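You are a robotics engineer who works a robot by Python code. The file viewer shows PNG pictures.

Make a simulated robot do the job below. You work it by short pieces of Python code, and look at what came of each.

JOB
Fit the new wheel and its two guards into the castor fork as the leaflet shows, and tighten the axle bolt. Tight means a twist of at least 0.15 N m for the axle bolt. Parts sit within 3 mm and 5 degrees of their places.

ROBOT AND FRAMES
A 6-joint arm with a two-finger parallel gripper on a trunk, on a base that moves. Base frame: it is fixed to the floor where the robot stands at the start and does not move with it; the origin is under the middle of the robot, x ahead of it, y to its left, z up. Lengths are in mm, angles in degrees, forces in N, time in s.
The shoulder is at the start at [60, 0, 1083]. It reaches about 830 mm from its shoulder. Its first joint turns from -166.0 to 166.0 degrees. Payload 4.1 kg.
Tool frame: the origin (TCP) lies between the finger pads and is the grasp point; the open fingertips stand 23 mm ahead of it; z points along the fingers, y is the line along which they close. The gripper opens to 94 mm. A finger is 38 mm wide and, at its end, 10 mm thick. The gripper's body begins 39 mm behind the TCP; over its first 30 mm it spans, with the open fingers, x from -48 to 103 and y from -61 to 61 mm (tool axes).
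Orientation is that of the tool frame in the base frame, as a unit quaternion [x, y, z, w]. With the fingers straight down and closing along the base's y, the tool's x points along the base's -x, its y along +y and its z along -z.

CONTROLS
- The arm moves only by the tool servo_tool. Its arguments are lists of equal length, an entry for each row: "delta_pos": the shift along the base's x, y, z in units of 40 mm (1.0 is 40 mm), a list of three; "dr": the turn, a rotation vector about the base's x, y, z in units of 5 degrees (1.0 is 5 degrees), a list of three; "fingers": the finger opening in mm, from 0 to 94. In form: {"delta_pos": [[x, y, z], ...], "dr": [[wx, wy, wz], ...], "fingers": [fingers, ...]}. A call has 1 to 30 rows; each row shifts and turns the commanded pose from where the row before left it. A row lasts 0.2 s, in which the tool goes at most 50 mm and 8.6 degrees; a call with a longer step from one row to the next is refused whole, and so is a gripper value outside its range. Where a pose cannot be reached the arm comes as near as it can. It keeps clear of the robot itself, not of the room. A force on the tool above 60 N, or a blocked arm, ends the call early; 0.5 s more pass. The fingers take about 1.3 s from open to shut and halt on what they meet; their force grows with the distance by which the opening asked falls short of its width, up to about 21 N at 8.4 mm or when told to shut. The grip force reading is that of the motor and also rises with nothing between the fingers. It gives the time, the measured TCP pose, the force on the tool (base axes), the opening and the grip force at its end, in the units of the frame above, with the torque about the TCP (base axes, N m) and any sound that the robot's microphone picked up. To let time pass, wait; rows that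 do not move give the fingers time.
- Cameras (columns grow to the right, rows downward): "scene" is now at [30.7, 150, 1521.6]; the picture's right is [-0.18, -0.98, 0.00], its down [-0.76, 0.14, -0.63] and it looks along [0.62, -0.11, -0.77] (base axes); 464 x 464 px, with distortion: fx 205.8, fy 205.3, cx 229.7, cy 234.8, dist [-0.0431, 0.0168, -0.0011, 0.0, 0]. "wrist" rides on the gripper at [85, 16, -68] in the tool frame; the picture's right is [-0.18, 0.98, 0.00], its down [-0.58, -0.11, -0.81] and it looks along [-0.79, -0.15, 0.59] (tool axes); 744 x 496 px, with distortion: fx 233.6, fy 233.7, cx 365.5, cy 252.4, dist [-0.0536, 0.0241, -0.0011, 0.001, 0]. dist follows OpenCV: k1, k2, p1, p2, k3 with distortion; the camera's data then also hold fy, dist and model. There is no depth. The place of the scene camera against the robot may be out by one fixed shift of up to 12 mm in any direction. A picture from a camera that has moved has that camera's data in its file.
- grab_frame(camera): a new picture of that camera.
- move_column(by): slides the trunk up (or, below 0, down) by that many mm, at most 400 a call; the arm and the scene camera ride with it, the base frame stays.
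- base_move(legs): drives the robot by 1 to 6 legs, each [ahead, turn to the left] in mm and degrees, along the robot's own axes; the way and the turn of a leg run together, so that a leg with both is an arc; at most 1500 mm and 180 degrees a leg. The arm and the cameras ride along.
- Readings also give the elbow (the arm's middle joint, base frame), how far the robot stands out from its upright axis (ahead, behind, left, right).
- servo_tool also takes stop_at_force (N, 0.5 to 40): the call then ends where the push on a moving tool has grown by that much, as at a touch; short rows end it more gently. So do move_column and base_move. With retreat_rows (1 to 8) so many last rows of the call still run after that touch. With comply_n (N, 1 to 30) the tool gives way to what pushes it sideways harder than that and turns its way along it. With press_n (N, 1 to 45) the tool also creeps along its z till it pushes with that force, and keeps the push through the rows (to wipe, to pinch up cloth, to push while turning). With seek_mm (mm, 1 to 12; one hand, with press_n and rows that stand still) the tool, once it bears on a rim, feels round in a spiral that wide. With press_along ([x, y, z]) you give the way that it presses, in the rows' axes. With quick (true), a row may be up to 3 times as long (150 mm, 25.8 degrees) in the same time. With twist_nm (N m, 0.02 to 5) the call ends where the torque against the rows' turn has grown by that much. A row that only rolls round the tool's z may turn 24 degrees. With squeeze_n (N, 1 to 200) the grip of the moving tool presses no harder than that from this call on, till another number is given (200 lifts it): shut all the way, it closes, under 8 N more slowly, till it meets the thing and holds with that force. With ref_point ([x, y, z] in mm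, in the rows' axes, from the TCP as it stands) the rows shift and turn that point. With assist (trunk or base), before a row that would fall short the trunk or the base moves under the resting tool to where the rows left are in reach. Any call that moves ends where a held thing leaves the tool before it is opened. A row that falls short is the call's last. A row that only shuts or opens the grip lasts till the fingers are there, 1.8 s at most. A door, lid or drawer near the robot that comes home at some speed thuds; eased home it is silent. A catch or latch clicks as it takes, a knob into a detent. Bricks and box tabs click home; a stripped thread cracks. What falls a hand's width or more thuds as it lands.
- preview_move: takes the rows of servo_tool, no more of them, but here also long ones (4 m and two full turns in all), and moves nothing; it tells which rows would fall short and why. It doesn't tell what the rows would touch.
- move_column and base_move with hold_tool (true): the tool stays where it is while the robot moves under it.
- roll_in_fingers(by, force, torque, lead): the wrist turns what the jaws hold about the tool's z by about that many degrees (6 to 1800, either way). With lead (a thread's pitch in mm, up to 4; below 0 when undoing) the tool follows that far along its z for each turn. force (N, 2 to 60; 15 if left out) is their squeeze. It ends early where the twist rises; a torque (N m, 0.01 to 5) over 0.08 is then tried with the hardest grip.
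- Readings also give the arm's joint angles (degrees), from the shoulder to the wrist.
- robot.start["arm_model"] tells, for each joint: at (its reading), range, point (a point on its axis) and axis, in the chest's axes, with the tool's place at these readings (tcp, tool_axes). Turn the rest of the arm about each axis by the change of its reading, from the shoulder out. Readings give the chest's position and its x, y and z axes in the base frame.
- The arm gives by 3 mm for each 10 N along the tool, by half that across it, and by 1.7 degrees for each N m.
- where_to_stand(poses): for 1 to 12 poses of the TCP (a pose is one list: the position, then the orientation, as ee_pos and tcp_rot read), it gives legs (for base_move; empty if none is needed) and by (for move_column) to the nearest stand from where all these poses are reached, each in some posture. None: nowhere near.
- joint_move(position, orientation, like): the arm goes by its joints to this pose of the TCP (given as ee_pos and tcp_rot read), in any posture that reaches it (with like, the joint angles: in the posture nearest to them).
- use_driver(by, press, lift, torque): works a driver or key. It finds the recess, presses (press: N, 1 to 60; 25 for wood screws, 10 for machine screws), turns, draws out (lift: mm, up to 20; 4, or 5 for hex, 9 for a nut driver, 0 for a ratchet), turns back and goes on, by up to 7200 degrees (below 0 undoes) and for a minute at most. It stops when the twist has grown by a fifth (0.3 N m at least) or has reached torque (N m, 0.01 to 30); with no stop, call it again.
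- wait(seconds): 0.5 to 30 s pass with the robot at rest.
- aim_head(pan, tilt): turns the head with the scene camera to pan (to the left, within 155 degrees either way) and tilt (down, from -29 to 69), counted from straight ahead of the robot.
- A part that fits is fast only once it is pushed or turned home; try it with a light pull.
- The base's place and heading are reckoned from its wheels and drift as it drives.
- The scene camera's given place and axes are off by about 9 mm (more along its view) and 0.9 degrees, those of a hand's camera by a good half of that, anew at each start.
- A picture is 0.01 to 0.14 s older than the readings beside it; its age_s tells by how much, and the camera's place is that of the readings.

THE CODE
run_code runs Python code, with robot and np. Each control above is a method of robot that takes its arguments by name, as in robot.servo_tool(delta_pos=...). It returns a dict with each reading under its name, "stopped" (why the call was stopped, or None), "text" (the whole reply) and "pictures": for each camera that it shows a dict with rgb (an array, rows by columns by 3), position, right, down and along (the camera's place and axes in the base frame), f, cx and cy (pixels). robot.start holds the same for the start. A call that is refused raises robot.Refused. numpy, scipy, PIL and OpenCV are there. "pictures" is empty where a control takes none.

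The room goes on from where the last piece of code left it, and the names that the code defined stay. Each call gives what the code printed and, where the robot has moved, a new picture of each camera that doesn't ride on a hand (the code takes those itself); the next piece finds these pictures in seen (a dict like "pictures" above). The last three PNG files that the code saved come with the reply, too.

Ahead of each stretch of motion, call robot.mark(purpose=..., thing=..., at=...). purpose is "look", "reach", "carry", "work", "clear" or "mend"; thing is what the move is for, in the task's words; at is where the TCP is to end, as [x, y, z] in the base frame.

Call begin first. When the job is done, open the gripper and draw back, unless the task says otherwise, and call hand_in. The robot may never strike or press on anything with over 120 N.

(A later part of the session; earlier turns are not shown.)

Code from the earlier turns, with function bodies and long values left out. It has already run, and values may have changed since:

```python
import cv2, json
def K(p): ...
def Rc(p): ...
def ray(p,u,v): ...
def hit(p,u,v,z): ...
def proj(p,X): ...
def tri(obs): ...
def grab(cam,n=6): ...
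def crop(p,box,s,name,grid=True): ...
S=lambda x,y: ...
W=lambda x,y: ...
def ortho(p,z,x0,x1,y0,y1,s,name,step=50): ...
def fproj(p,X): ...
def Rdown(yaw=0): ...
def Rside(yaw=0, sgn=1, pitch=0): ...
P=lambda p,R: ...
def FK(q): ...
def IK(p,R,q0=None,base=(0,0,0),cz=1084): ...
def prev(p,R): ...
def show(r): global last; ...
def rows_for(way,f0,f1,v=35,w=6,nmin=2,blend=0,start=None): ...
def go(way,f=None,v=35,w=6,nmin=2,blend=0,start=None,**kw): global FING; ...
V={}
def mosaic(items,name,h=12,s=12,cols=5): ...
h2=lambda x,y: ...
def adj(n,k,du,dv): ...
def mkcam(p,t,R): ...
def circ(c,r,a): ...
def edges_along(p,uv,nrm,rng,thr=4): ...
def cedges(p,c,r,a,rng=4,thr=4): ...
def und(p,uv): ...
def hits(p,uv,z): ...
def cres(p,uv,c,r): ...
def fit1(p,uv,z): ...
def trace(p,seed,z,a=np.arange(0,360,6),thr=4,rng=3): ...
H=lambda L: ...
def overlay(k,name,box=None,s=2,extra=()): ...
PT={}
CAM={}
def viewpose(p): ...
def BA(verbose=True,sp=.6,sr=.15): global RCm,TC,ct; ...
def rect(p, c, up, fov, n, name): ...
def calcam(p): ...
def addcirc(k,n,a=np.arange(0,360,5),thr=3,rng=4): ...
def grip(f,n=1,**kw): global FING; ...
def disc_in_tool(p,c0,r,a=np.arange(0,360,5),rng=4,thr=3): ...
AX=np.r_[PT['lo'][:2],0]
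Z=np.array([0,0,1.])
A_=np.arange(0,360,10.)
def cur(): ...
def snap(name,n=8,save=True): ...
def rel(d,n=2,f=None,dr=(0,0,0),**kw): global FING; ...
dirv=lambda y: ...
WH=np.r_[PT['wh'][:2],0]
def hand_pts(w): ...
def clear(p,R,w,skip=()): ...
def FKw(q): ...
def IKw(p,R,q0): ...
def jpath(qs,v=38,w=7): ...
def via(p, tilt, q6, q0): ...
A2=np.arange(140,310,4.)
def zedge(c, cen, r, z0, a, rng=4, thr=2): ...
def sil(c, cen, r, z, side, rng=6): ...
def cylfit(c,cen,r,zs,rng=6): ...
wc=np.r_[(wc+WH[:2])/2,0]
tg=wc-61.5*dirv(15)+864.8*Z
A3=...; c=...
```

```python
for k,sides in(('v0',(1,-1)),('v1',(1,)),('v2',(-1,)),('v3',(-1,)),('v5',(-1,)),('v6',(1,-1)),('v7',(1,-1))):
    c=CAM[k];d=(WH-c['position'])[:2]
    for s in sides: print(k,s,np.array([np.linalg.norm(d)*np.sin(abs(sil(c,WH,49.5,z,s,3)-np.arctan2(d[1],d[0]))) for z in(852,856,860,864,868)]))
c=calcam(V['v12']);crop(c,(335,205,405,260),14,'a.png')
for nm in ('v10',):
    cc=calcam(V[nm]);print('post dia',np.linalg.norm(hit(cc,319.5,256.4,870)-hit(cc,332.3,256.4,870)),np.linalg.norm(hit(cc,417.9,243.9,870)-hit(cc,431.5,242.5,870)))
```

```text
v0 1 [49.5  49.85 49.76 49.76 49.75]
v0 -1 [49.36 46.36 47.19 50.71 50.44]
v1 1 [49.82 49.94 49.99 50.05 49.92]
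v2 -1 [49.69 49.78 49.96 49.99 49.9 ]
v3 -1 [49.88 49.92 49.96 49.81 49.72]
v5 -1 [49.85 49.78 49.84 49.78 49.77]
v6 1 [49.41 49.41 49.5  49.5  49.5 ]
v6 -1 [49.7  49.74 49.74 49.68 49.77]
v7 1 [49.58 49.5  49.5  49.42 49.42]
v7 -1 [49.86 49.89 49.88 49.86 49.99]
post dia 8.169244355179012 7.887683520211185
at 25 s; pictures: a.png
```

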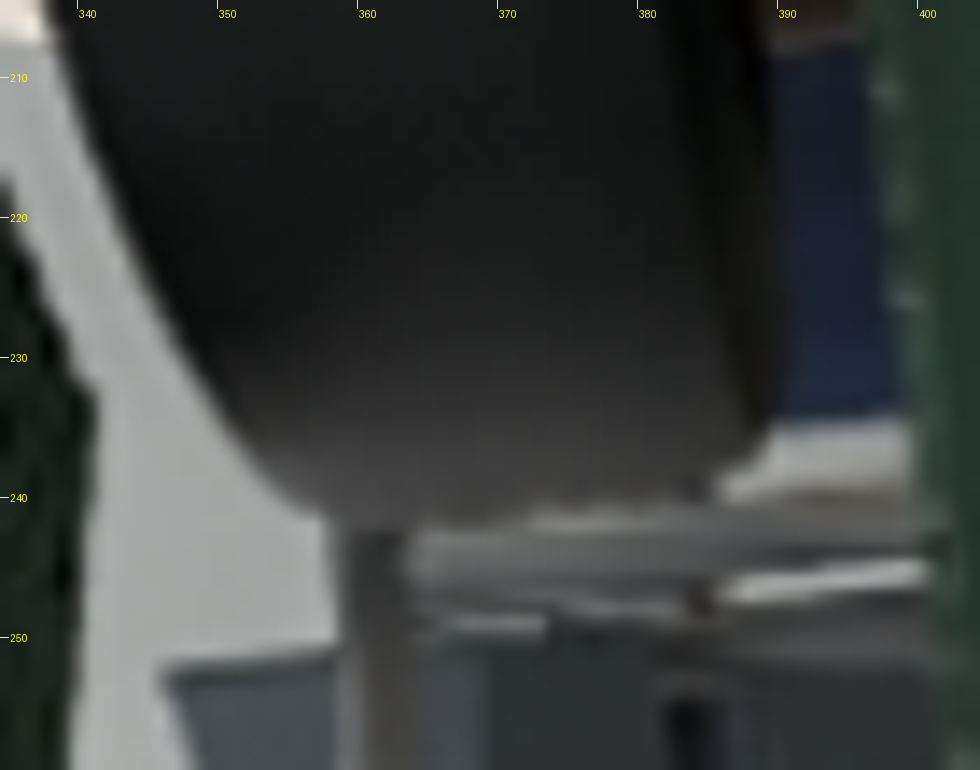

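```python
rel(2.8*dirv(15)+.6*dirv(105)+.5*Z,n=2,stop_at_force=4)
grip(0,squeeze_n=200);snap('v13',save=False)
robot.mark(purpose='carry',thing='new wheel',at=(AX-61*dirv(8)+886*Z).tolist())
rel([-3,0,14],n=3);snap('v14')
def wheel_in_tool(k,z0=61.5):
    # level frame riding with the tool: x ahead, y left, z up
    M=Rside(0,-1);c=mkcam(V[k],M.apply(TC),M*RCm);w2=np.r_[cylfit(c,np.array([z0,0,0]),49.7,[-3,0,3],5),0]
    A3=np.arange(205,276,10.);print(k,w2,'\n',zedge(c,w2,48.7,10.5,A3,rng=4),zedge(c,w2,48.7,-10.8,A3,rng=2,thr=1));return c
wheel_in_tool('v13');wheel_in_tool('v14');
```

```text
t 25.9 stop: None pos [480.3, 78.7, 863.1] rot [-0.559, 0.433, -0.431, 0.56] F [-0.2, 0.2, -0.7] M [-0.02, 0.01, 0.01] w 34.5 gf 0.1 q [-7.8, 61.6, 0.0, 131.5, -7.1, -102.9, -91.4] chest [-0.6, -0.2, 1084.5]
   > joints allow a turn about the tool's z of: [260.0, -80.0]
t 26.9 stop: None pos [480.3, 78.8, 862.8] rot [-0.559, 0.433, -0.431, 0.56] F [-0.5, 0.5, 0.0] M [-0.04, -0.02, -0.03] w 23.9 gf 21.0 q [-7.8, 61.6, 0.0, 131.4, -7.1, -103.0, -91.4] chest [-0.6, -0.2, 1084.5]
   > mean force: [0.07, 0.06, -0.12]
   > joints allow a turn about the tool's z of: [260.0, -80.0]
t 28.0 stop: None pos [477.7, 79.3, 877.3] rot [-0.559, 0.432, -0.432, 0.56] F [-0.4, 0.7, -2.0] M [-0.02, 0.11, 0.03] w 23.9 gf 20.9 q [-7.9, 58.7, 0.0, 133.7, -7.0, -102.4, -91.5] chest [-0.5, -0.2, 1084.5]
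   > joints allow a turn about the tool's z of: [260.0, -80.0]
[51.72 51.81 51.71] [14.82 14.88 14.84]
v13 [61.86  0.35  0.  ] 
 [11.26 11.84 11.18 11.   11.   10.69 10.45 10.3 ] [-10.35 -10.41 -10.42 -10.42 -10.46 -10.45 -10.57 -11.38]
[52.67 51.76 51.71] [14.82 14.8  14.8 ]
v14 [61.57  0.19  0.  ] 
 [11.12 11.15 11.14 11.45 10.91 10.45 10.35 10.2 ] [-10.4  -10.41 -10.42 -10.42 -10.5  -10.49 -10.62 -11.42]
at 28 s; pictures: scene, v14.png
```

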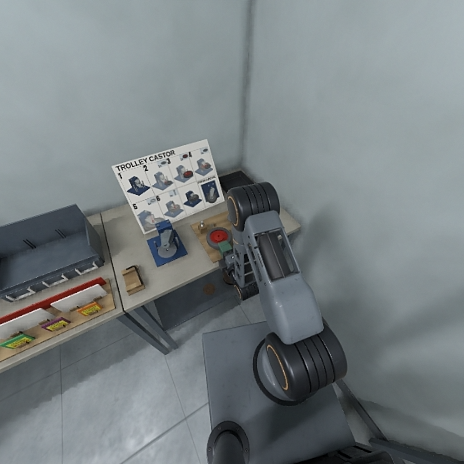

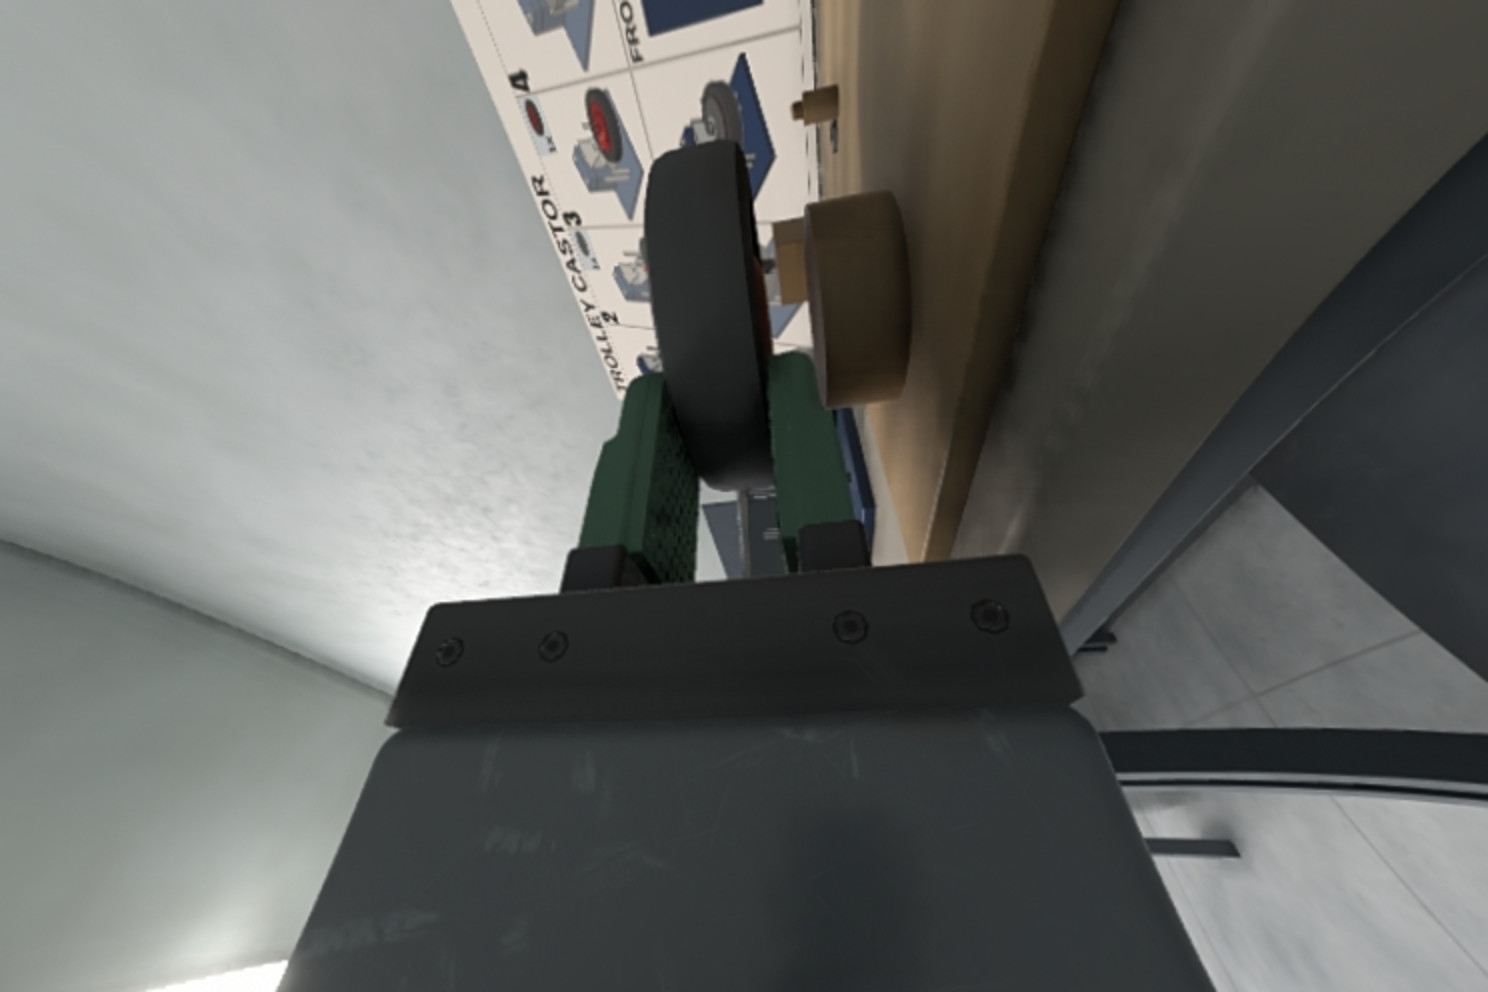

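```python
YAW=6;U=dirv(YAW)
way=[(np.array([455,175,0])-61.7*dirv(10)+890*Z,Rside(10,-1)),(AX-(61.7+95)*U+889.5*Z,Rside(YAW,-1))]
rw=rows_for(way,0,0,v=28,blend=1);t=robot.preview_move(**rw)['text'];print(t)
if t.startswith('every'):
    show(robot.servo_tool(**rw));snap('v15');c=calcam(V['v15']);print(c['tt'],c['position'],(c['Rt']*Rside(YAW,-1).inv()).as_rotvec(degrees=True))
    overlay(c,'a.png',(320,0,450,190),7,[fproj(c,circ(PT['lo']+(1.8+5)*Z,36,A_)),fproj(c,np.array([PT[n] for n in('tallR','shR','shL','jigFR','jigFL','jigBR')])+5*Z)])
    wheel_in_tool('v15')
```

```text
would fall short: row 6, 7, 8, 9, 10, 11 (row 6: the arm would meet the robot's body; short by 8.0 mm and 0.0 degrees; another posture of the arm reaches the last pose; with assist the robot looks for a place from which the rows are in reach)
at 28 s; pictures: scene
```

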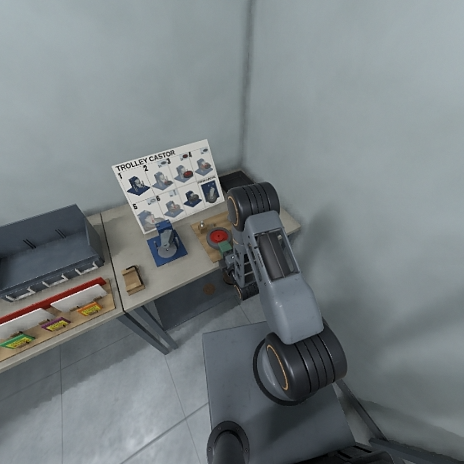

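```python
def pv(way,**kw):
    rw=rows_for(way,0,0,**kw);return robot.preview_move(**rw)['text'][:150]+f' /{len(rw["dr"])}'
for y in(10,6,0,-5,-10):
    for h in(930,960):
        T=AX-(61.7+92)*dirv(y)
        print(y,h,T,T-177*dirv(y),pv([(np.array([405,170,h]),Rside(8,-1)),(T+h*Z,Rside(y,-1)),(T+888*Z,None),(AX-61.7*dirv(y)+887*Z,None)],v=25))
print(tri([(CAM['v6'],*h2(1069,76)),(CAM['v7'],*h2(1205,25))]),tri([(CAM['v6'],*h2(1101,125)),(CAM['v7'],*h2(1262,88))]),tri([(CAM['v6'],*h2(1050,370)),(CAM['v7'],*h2(1140,406))]))
```

```text
10 930 [365.9  271.38   0.  ] [191.59 240.64   0.  ] would fall short: row 8, 9, 10, 11, 12 (row 8: the arm would meet the robot's body; short by 17.0 mm and 0.0 degrees; another posture of the arm reach /17
10 960 [365.9  271.38   0.  ] [191.59 240.64   0.  ] every row is in reach /19
6 930 [364.4 282.    0. ] [188.37 263.5    0.  ] would fall short: row 8, 9, 10, 11, 12, 13 (row 8: the arm would meet the robot's body; short by 11.0 mm and 0.0 degrees; another posture of the arm r /18
6 960 [364.4 282.    0. ] [188.37 263.5    0.  ] every row is in reach /20
0 930 [363.56 298.07   0.  ] [186.56 298.07   0.  ] would fall short: row 8, 9, 10, 11, 12, 13 (row 8: the arm would meet the robot's body; short by 16.0 mm and 1.0 degrees; another posture of the arm r /18
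0 960 [363.56 298.07   0.  ] [186.56 298.07   0.  ] every row is in reach /20
-5 930 [364.15 311.47   0.  ] [187.82 326.89   0.  ] would fall short: row 8, 9, 10, 11, 12, 13, 14 (row 8: the arm would meet the robot's body; short by 9.0 mm and 1.0 degrees; another posture of the ar /19
-5 960 [364.15 311.47   0.  ] [187.82 326.89   0.  ] every row is in reach /21
-10 930 [365.9  324.76   0.  ] [191.59 355.5    0.  ] would fall short: row 8, 9, 10, 11, 12, 13, 14 (row 8: the arm would meet the robot's body; short by 9.0 mm and 1.0 degrees; another posture of the ar /19
-10 960 [365.9  324.76   0.  ] [191.59 355.5    0.  ] every row is in reach /21
(array([395.71, 385.83, 827.06]), [array([ 0.2, -0.9]), array([-0.5,  1.3])]) (array([401.68, 390.45, 846.1 ]), [array([ 0.3, -0.9]), array([-0.8,  1.3])]) (array([479.24, 424.17, 848.81]), [array([ 0.4, -0.4]), array([-0.5,  0.4])])
at 28 s; pictures: scene
```

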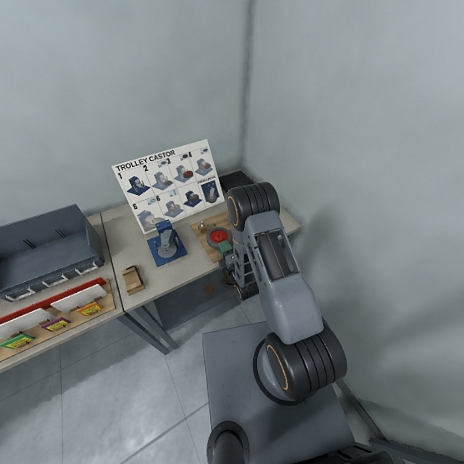

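```python
YAW=2;U=dirv(YAW);T=AX-(61.7+95)*U
way=[(np.array([445,125,955]),Rside(11,-1)),(np.array([395,205,972]),Rside(6,-1)),(T+962*Z,Rside(YAW,-1)),(T+890*Z,None)]
rw=rows_for(way,0,0,v=28,blend=1);t=robot.preview_move(**rw)['text'];print(t)
if t.startswith('every'):
    show(robot.servo_tool(**rw));snap('v15');c=calcam(V['v15']);print(c['tt'],c['position'],(c['Rt']*Rside(YAW,-1).inv()).as_rotvec(degrees=True))
    overlay(c,'a.png',(320,0,450,190),7,[fproj(c,circ(PT['lo']+(1.8+5)*Z,36,A_)),fproj(c,np.array([PT[n] for n in('tallR','shR','shL','jigFR','jigFL','jigBR')])+5*Z)])
    wheel_in_tool('v15')
```

```text
every row is in reach
t 31.4 stop: None pos [359.1, 292.8, 890.8] rot [-0.51, 0.489, -0.488, 0.512] F [0.7, 1.0, -2.2] M [0.03, 0.08, 0.0] w 23.9 gf 20.9 q [-66.5, 56.1, 0.0, 124.9, 64.0, -90.5, -89.0] chest [-0.4, 0.1, 1084.5]
   > joints allow a turn about the tool's z of: [260.0, -80.0]
[361.67 292.03 889.43] [296.03 203.22 872.25] [ 0.07 -0.11  0.52]
[52.75 52.82 52.78] [14.77 14.31 14.84]
v15 [57.37 -1.    0.  ] 
 [10.82 10.1   9.97 10.11  9.75 10.82 11.77 11.14] [-10.58 -11.26 -10.51 -10.55 -10.88 -10.54 -10.89 -11.5 ]
at 31 s; pictures: scene, v15.png, a.png
```

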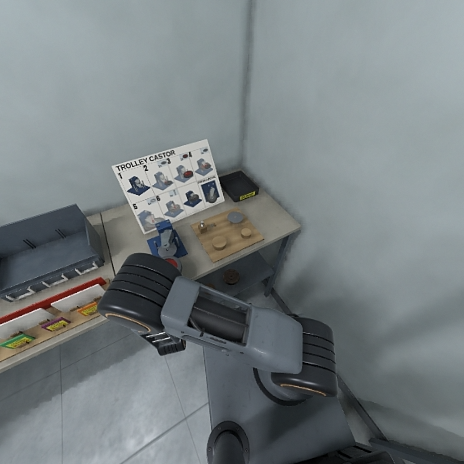

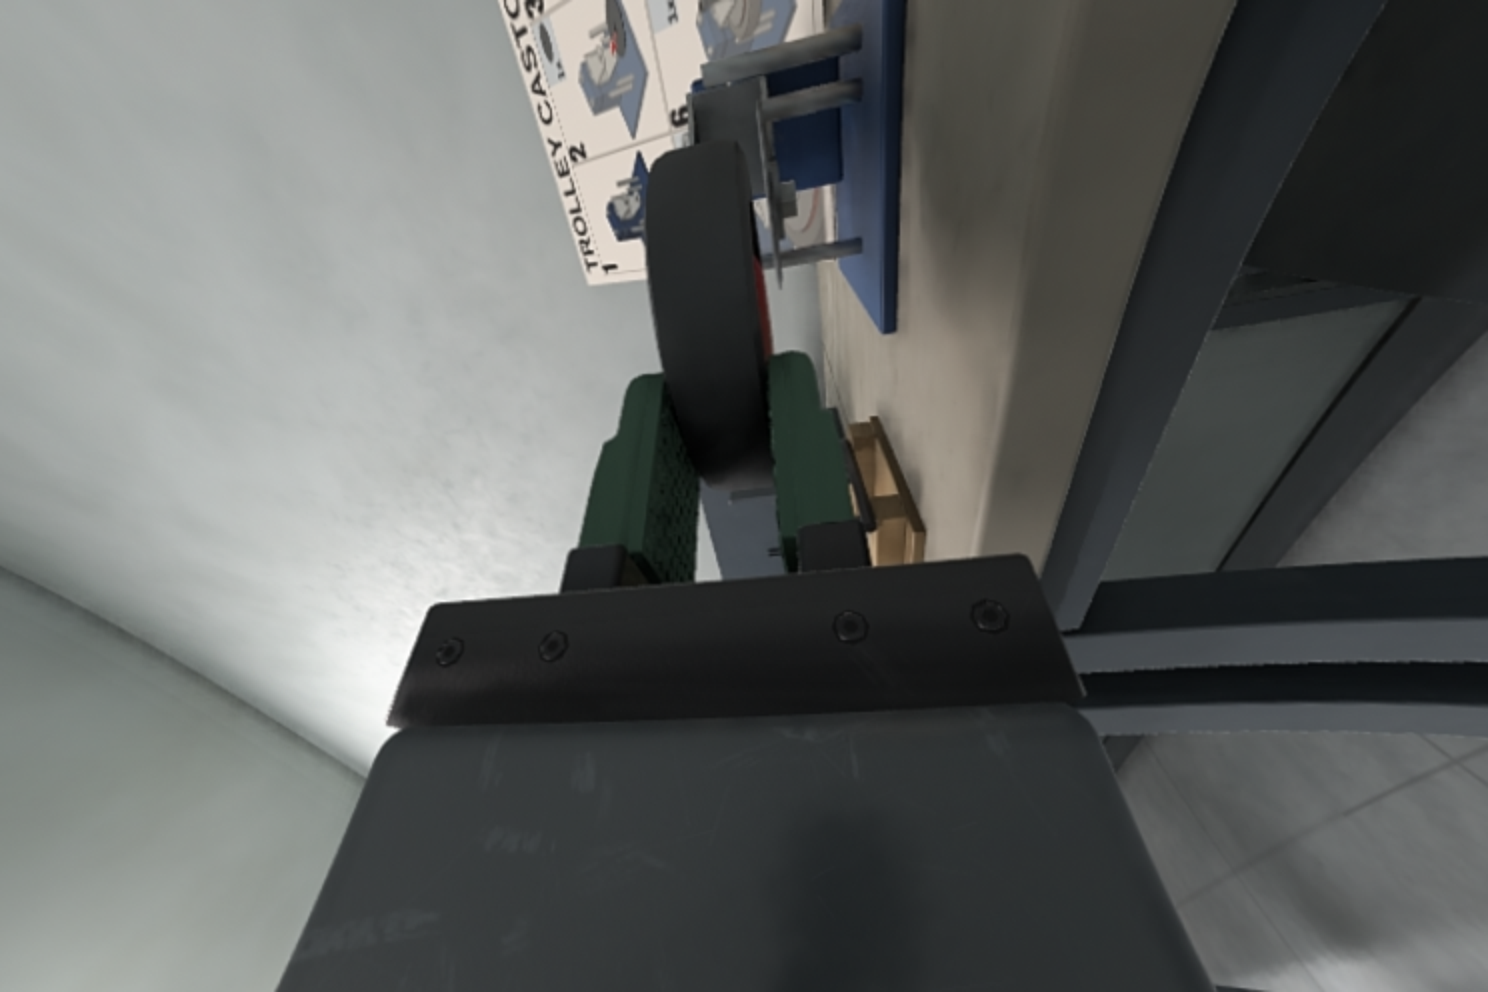

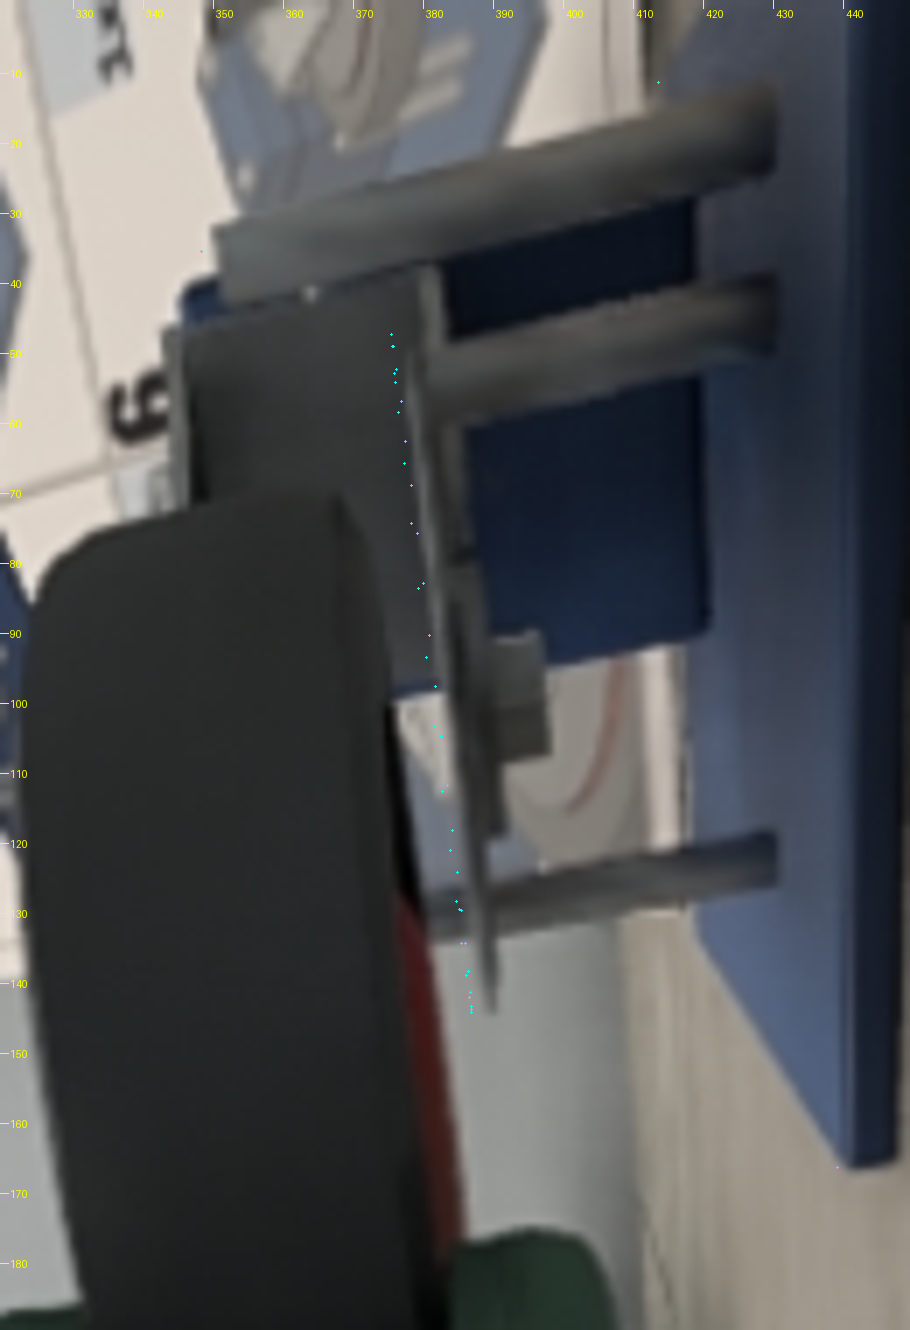

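```python
robot.mark(purpose='carry',thing='new wheel',at=(AX-61.7*U+886*Z).tolist())
go([(AX-(61.7+75)*U+888.4*Z,Rside(YAW,-1)),(AX-(61.7+22)*U+888.4*Z,None)],v=8,start=(c['tt'],cur()[1]),stop_at_force=2.5)
snap('v16');c=calcam(V['v16']);print(c['tt'],c['position'],(c['Rt']*Rside(YAW,-1).inv()).as_rotvec(degrees=True))
overlay(c,'a.png',(310,20,480,260),6,[fproj(c,circ(PT['lo']+(1.8+3.6)*Z,36,A_)),fproj(c,np.array([PT[n] for n in('tallR','shR','shL','jigFR','jigFL','jigBR')])+3.6*Z)])
```

```text
t 34.8 stop: None pos [432.6, 296.6, 888.1] rot [-0.506, 0.493, -0.495, 0.507] F [0.7, -0.1, -1.2] M [0.01, 0.08, 0.0] w 23.9 gf 20.7 q [-56.2, 57.4, 0.0, 117.1, 54.8, -87.0, -94.5] chest [-0.5, -0.1, 1084.5]
   > joints allow a turn about the tool's z of: [260.0, -70.0]
[433.   295.29 889.45] [365.82 207.63 872.35] [ 0.02 -0.11 -0.48]
at 35 s; pictures: scene, v16.png, a.png
```

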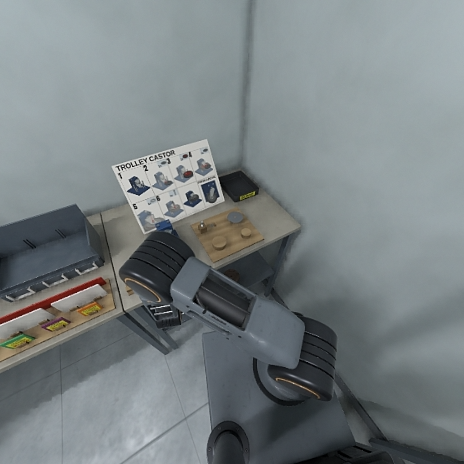

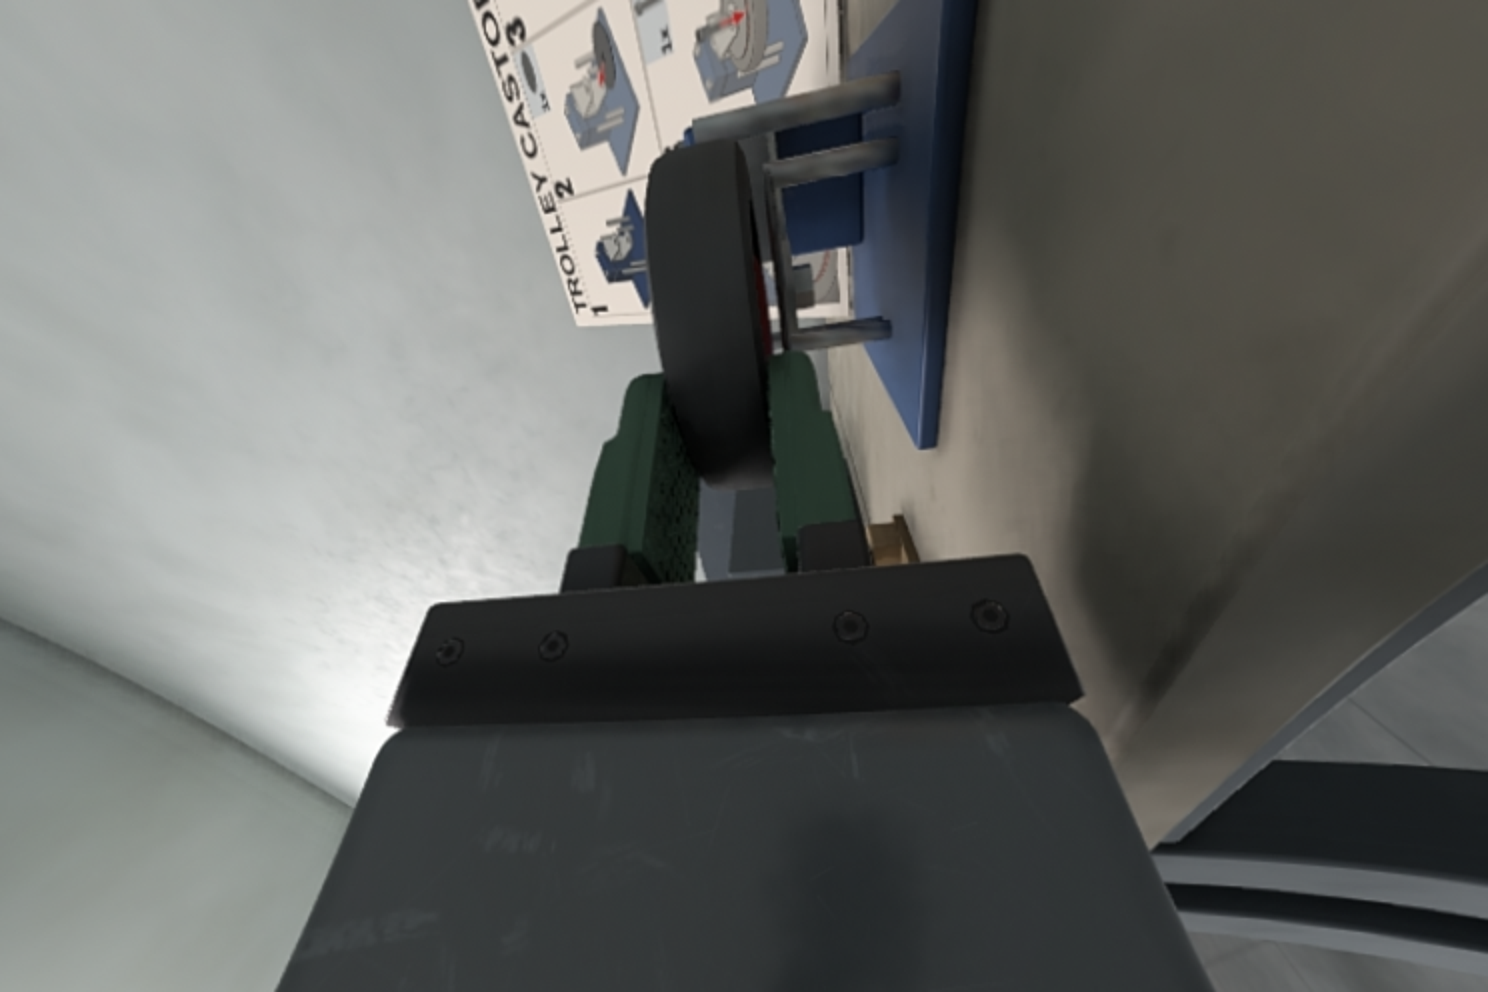

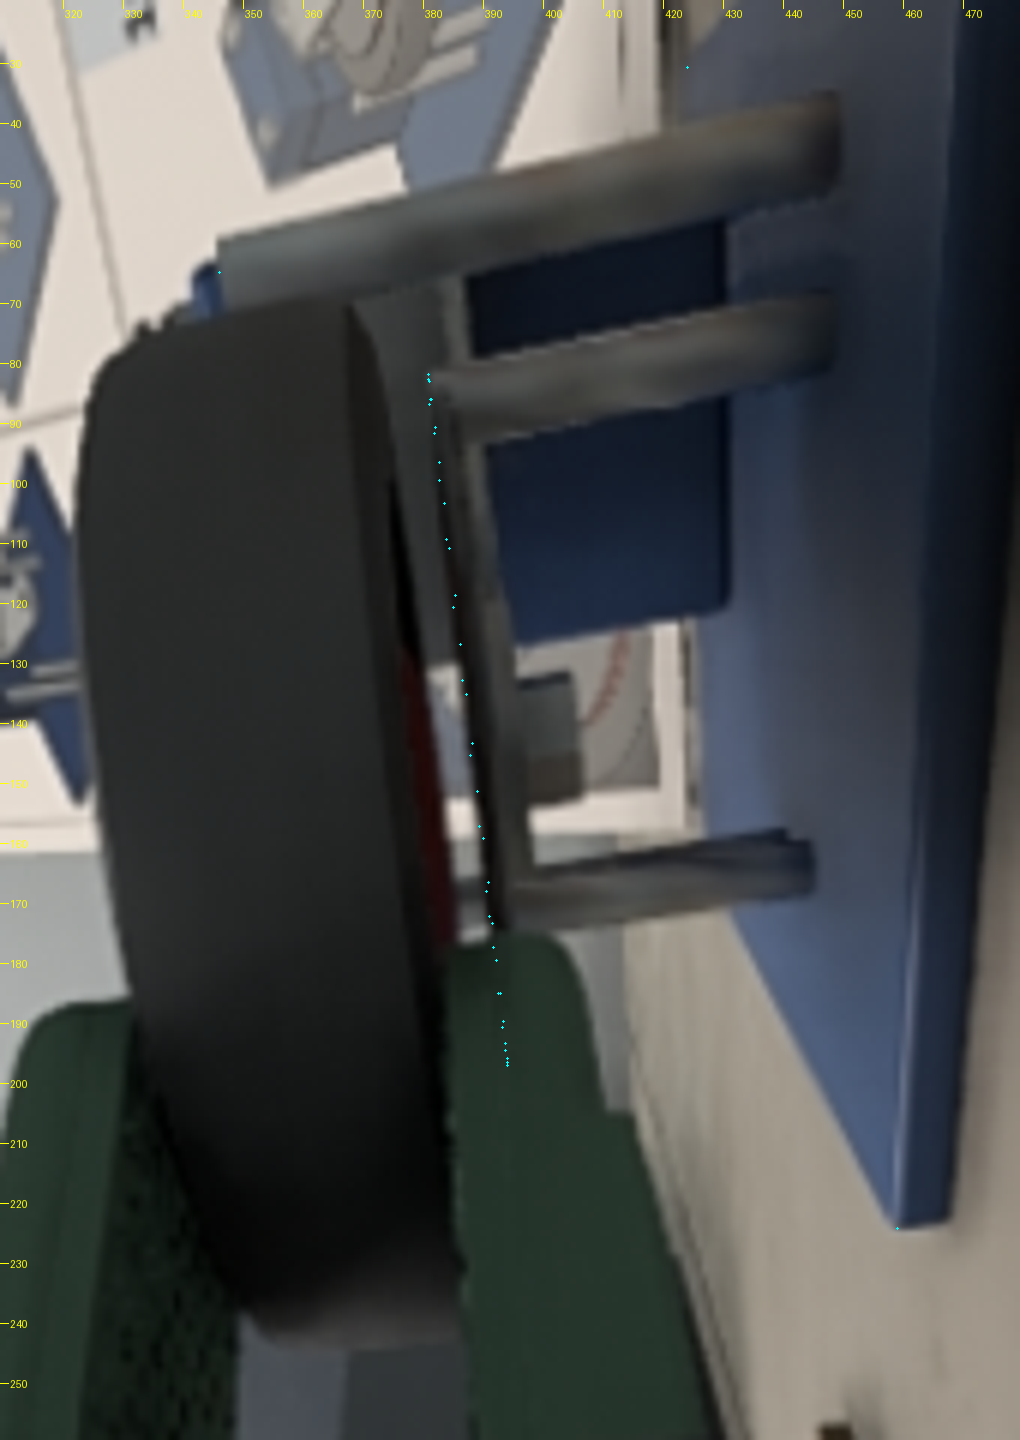

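```python
dp=[[5,.25,-.8],[6,.3,-.8],[5,.25,-.6],[3,.15,0],[1.5,.08,0]]+[[.6,.03,0]]*8
show(robot.servo_tool(delta_pos=(np.array(dp)/40).tolist(),dr=[[0,0,0]]*len(dp),fingers=[0]*len(dp),stop_at_force=3))
show(robot.wait(seconds=.5))
snap('v17',save=False);c=calcam(V['v17']);print(c['tt'],c['position'],(c['Rt']*Rside(YAW,-1).inv()).as_rotvec(degrees=True))
overlay(c,'a.png',(310,40,480,270),6,[fproj(c,circ(PT['lo']+(1.8+3.2)*Z,36,A_)),fproj(c,np.array([PT[n] for n in('tallR','shR','shL','jigFR','jigFL','jigBR')])+3.2*Z)])
```

```text
t 38.2 stop: stopped in row 13: the force on the tool changed by as much as was asked; the commanded pose now lies on the row's line, as far along as the tool got pos [456.8, 298.0, 886.3] rot [-0.508, 0.491, -0.493, 0.508] F [-0.4, 2.0, -1.4] M [0.02, 0.09, 0.12] w 23.9 gf 20.9 q [-53.1, 58.5, 0.0, 114.1, 51.6, -85.6, -95.8] chest [-0.6, -0.0, 1084.5]
   > joints allow a turn about the tool's z of: [260.0, -70.0]
   > stopped in row 13: the force on the tool changed by as much as was asked; the commanded pose now lies on the row's line, as far along as the tool got
t 38.7 stop: None pos [456.8, 297.9, 886.3] rot [-0.508, 0.491, -0.493, 0.508] F [-0.8, 1.7, -1.4] M [-0.02, 0.06, 0.14] w 23.9 gf 20.5 q [-53.1, 58.5, 0.0, 114.1, 51.5, -85.6, -95.8] chest [-0.6, -0.0, 1084.5]
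   > mean force: [-0.84, 1.19, -1.05]
[455.55 296.12 886.43] [388.72 208.23 869.15] [ 0.04 -0.24 -0.28]
at 39 s; pictures: scene, a.png
```

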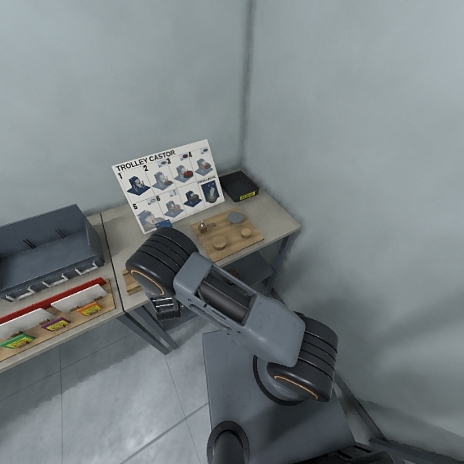

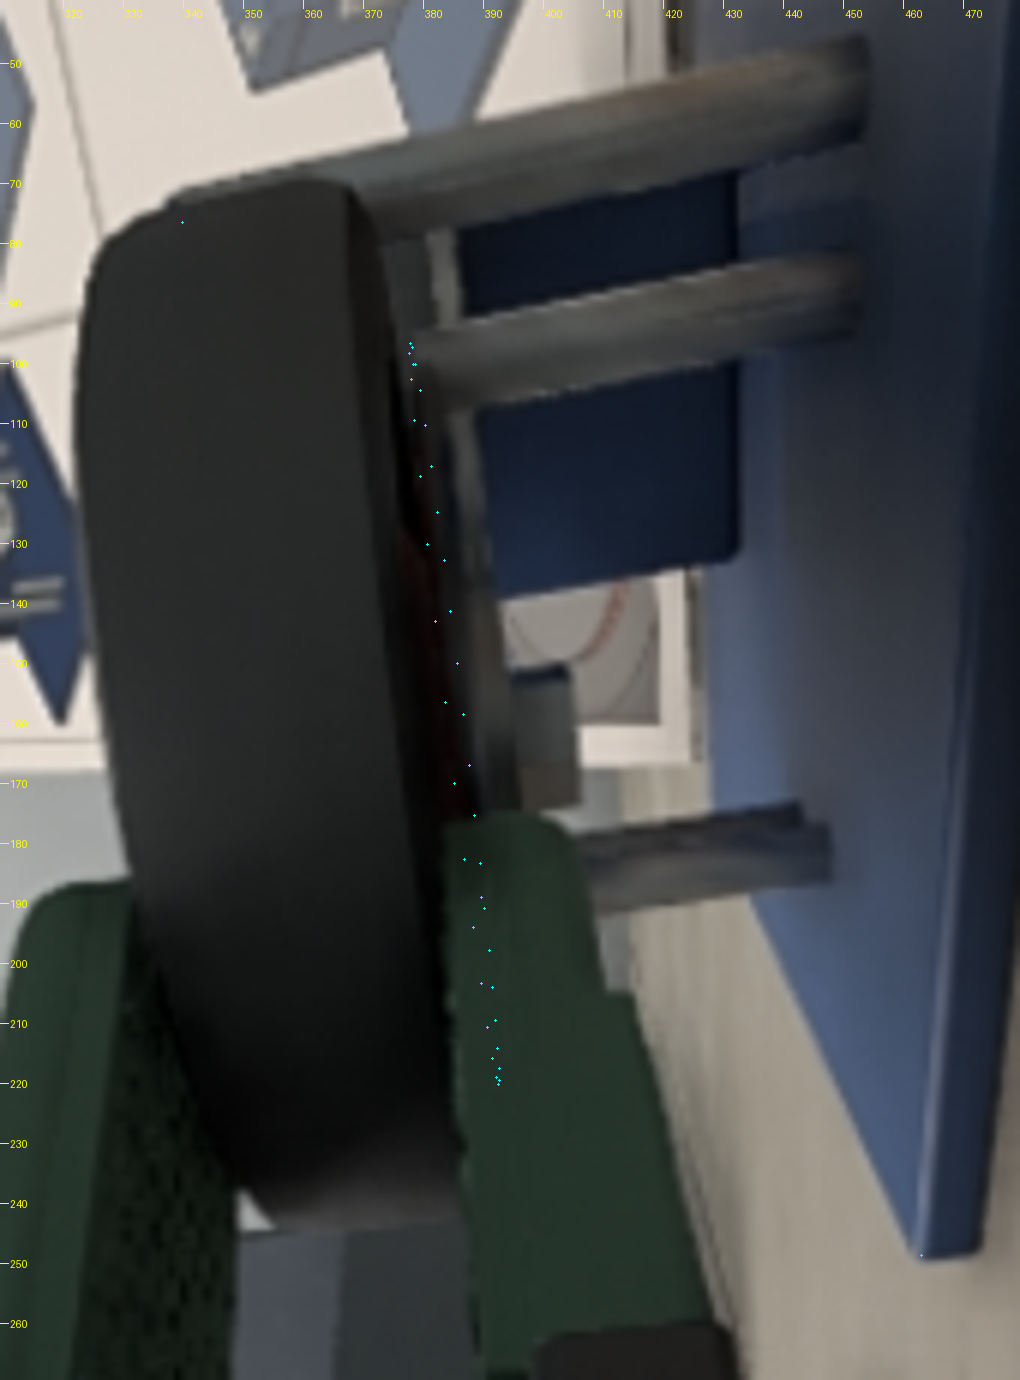

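```python
rel(2.5*dirv(46),n=8,stop_at_force=2.5)
show(robot.wait(seconds=.5));print(cur()[0])
snap('v18',save=False);c=calcam(V['v18']);print(c['tt'],c['position'],(c['Rt']*Rside(YAW,-1).inv()).as_rotvec(degrees=True))
def shift(a,b,box):
    A=cv2.cvtColor(V[a]['rgb'],cv2.COLOR_RGB2GRAY).astype(np.float32);B=cv2.cvtColor(V[b]['rgb'],cv2.COLOR_RGB2GRAY).astype(np.float32)
    M=np.array([[1,0,box[0]],[0,1,box[1]]],np.float32)
    _,M=cv2.findTransformECC(A[box[1]:box[3],box[0]:box[2]],B,M,cv2.MOTION_TRANSLATION,(3,100,1e-6),None,1);return M[:,2]-box[:2]
print(shift('v17','v18',(392,140,412,176)),shift('v17','v18',(450,230,482,260)),shift('v17','v18',(425,35,465,105)))
```

```text
t 40.1 stop: stopped in row 5: the force on the tool changed by as much as was asked; the commanded pose now lies on the row's line, as far along as the tool got pos [457.1, 298.3, 885.9] rot [-0.508, 0.491, -0.493, 0.508] F [-1.3, 1.3, -0.7] M [-0.02, 0.09, 0.07] w 23.9 gf 20.6 q [-53.1, 58.6, 0.0, 113.9, 51.7, -85.5, -95.9] chest [-0.7, -0.0, 1084.5]
   > joints allow a turn about the tool's z of: [260.0, -70.0]
   > stopped in row 5: the force on the tool changed by as much as was asked; the commanded pose now lies on the row's line, as far along as the tool got
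t 40.6 stop: None pos [457.2, 298.3, 885.9] rot [-0.507, 0.492, -0.493, 0.508] F [-1.8, 1.2, -1.8] M [-0.03, 0.06, 0.07] w 23.9 gf 21.0 q [-53.1, 58.6, 0.0, 113.9, 51.6, -85.5, -95.9] chest [-0.7, -0.0, 1084.5]
   > mean force: [-1.81, 1.58, -1.72]
[456.47 297.23 885.97]
[455.99 296.52 886.01] [389.02 208.73 868.75] [ 0.04 -0.22 -0.36]
[-0.63  0.15] [-0.36  0.24] [-0.63 -0.12]
at 41 s; pictures: scene
```

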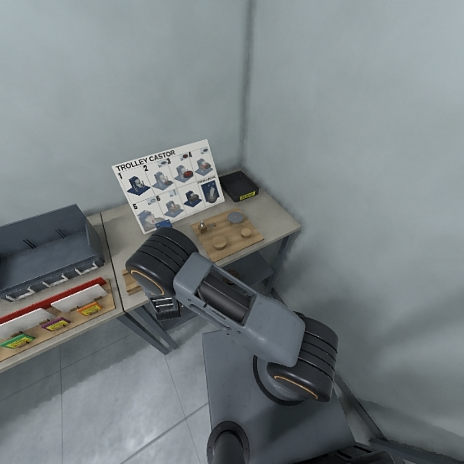

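```python
show(robot.servo_tool(delta_pos=[[.1/40,.45/40,0]]*2+[[0,0,0]]*4,dr=[[0,0,0]]*6,fingers=[0]*6));print(cur()[0])
snap('v19',save=False);print(shift('v18','v19',(392,140,412,176)),shift('v18','v19',(450,230,482,260)),shift('v18','v19',(425,35,465,105)))
```

```text
t 41.9 stop: None pos [457.2, 298.5, 886.4] rot [-0.506, 0.493, -0.493, 0.508] F [0.0, -0.6, -1.6] M [0.01, 0.06, 0.05] w 23.9 gf 20.8 q [-53.2, 58.5, 0.0, 113.9, 51.9, -85.4, -96.0] chest [-0.5, -0.1, 1084.5]
   > mean force: [-0.23, 0.41, -1.9]
   > joints allow a turn about the tool's z of: [260.0, -70.0]
[456.94 297.44 886.67]
[0.75 0.01] [ 0.86 -0.07] [ 0.52 -0.15]
at 42 s; pictures: scene
```

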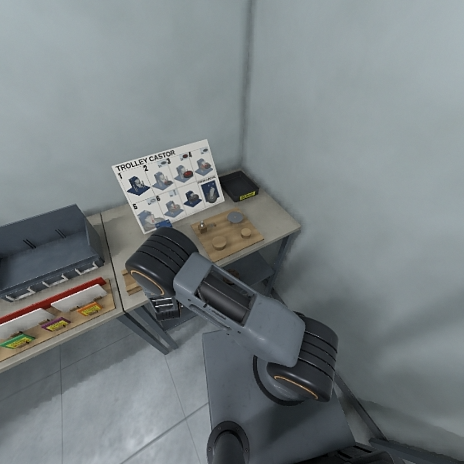

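```python
rel(2.4*dirv(55)-.5*Z,n=8,stop_at_force=2.5)
show(robot.wait(seconds=.5));print(cur()[0])
snap('v20',save=False);print(shift('v19','v20',(392,140,412,176)),shift('v19','v20',(450,230,482,260)),shift('v19','v20',(425,35,465,105)))
```

```text
t 44.0 stop: stopped in row 8: the force on the tool changed by as much as was asked; the commanded pose now lies on the row's line, as far along as the tool got pos [458.0, 298.0, 886.3] rot [-0.506, 0.492, -0.494, 0.508] F [-0.2, -0.5, -2.5] M [-0.03, 0.06, -0.08] w 23.9 gf 21.7 q [-53.2, 58.7, 0.0, 113.5, 52.0, -85.4, -96.2] chest [-0.7, -0.2, 1084.5]
   > joints allow a turn about the tool's z of: [260.0, -70.0]
   > stopped in row 8: the force on the tool changed by as much as was asked; the commanded pose now lies on the row's line, as far along as the tool got
t 44.5 stop: None pos [458.0, 298.0, 886.3] rot [-0.506, 0.492, -0.494, 0.508] F [-1.5, -1.4, -0.1] M [0.02, 0.05, -0.06] w 23.9 gf 20.9 q [-53.2, 58.7, 0.0, 113.5, 52.0, -85.4, -96.2] chest [-0.6, -0.2, 1084.5]
   > mean force: [-1.48, -0.91, -1.62]
[457.61 298.04 886.3 ]
[-0.77  0.16] [-0.32  0.57] [-0.47 -0.35]
at 44 s; pictures: scene
```

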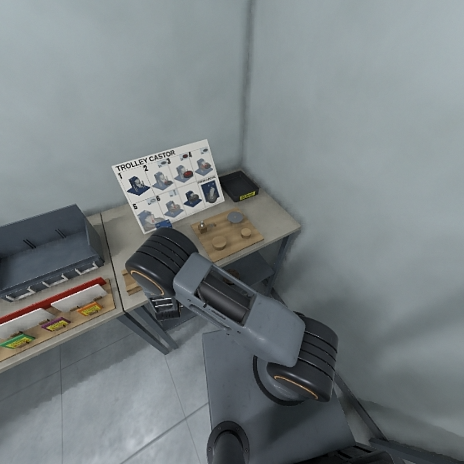

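```python
rel([-.25,-.1,-2.2],n=6,stop_at_force=2.5)
robot.mark(purpose='clear',thing='new wheel',at=[415,297,888])
grip(34);snap('v21',save=False);c=calcam(V['v21'])
overlay(c,'a.png',(310,40,480,270),6,[fproj(c,circ(PT['lo']+(1.8+3.2)*Z,36,A_)),fproj(c,np.array([PT[n] for n in('tallR','shR','shL','jigFR','jigFL','jigBR')])+3.2*Z)])
print(shift('v20','v21',(320,66,350,110)))
```

```text
t 45.9 stop: stopped in row 4: the force on the tool changed by as much as was asked; the commanded pose now lies on the row's line, as far along as the tool got pos [458.0, 298.0, 885.9] rot [-0.505, 0.492, -0.495, 0.508] F [-0.4, -0.4, 0.0] M [0.01, -0.01, -0.04] w 23.9 gf 21.2 q [-53.2, 58.8, 0.0, 113.4, 51.9, -85.5, -96.1] chest [-0.6, -0.2, 1084.5]
   > joints allow a turn about the tool's z of: [260.0, -70.0]
   > stopped in row 4: the force on the tool changed by as much as was asked; the commanded pose now lies on the row's line, as far along as the tool got
t 46.6 stop: None pos [457.9, 298.2, 885.8] rot [-0.505, 0.492, -0.495, 0.508] F [0.9, -0.2, 0.5] M [-0.01, 0.0, 0.0] w 34.0 gf 0.0 q [-53.2, 58.9, 0.0, 113.4, 51.9, -85.5, -96.1] chest [-0.6, -0.2, 1084.5]
   > mean force: [0.11, -0.1, 0.28]
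   > joints allow a turn about the tool's z of: [260.0, -70.0]
[-0.64 -0.51]
at 47 s; pictures: scene, a.png
```

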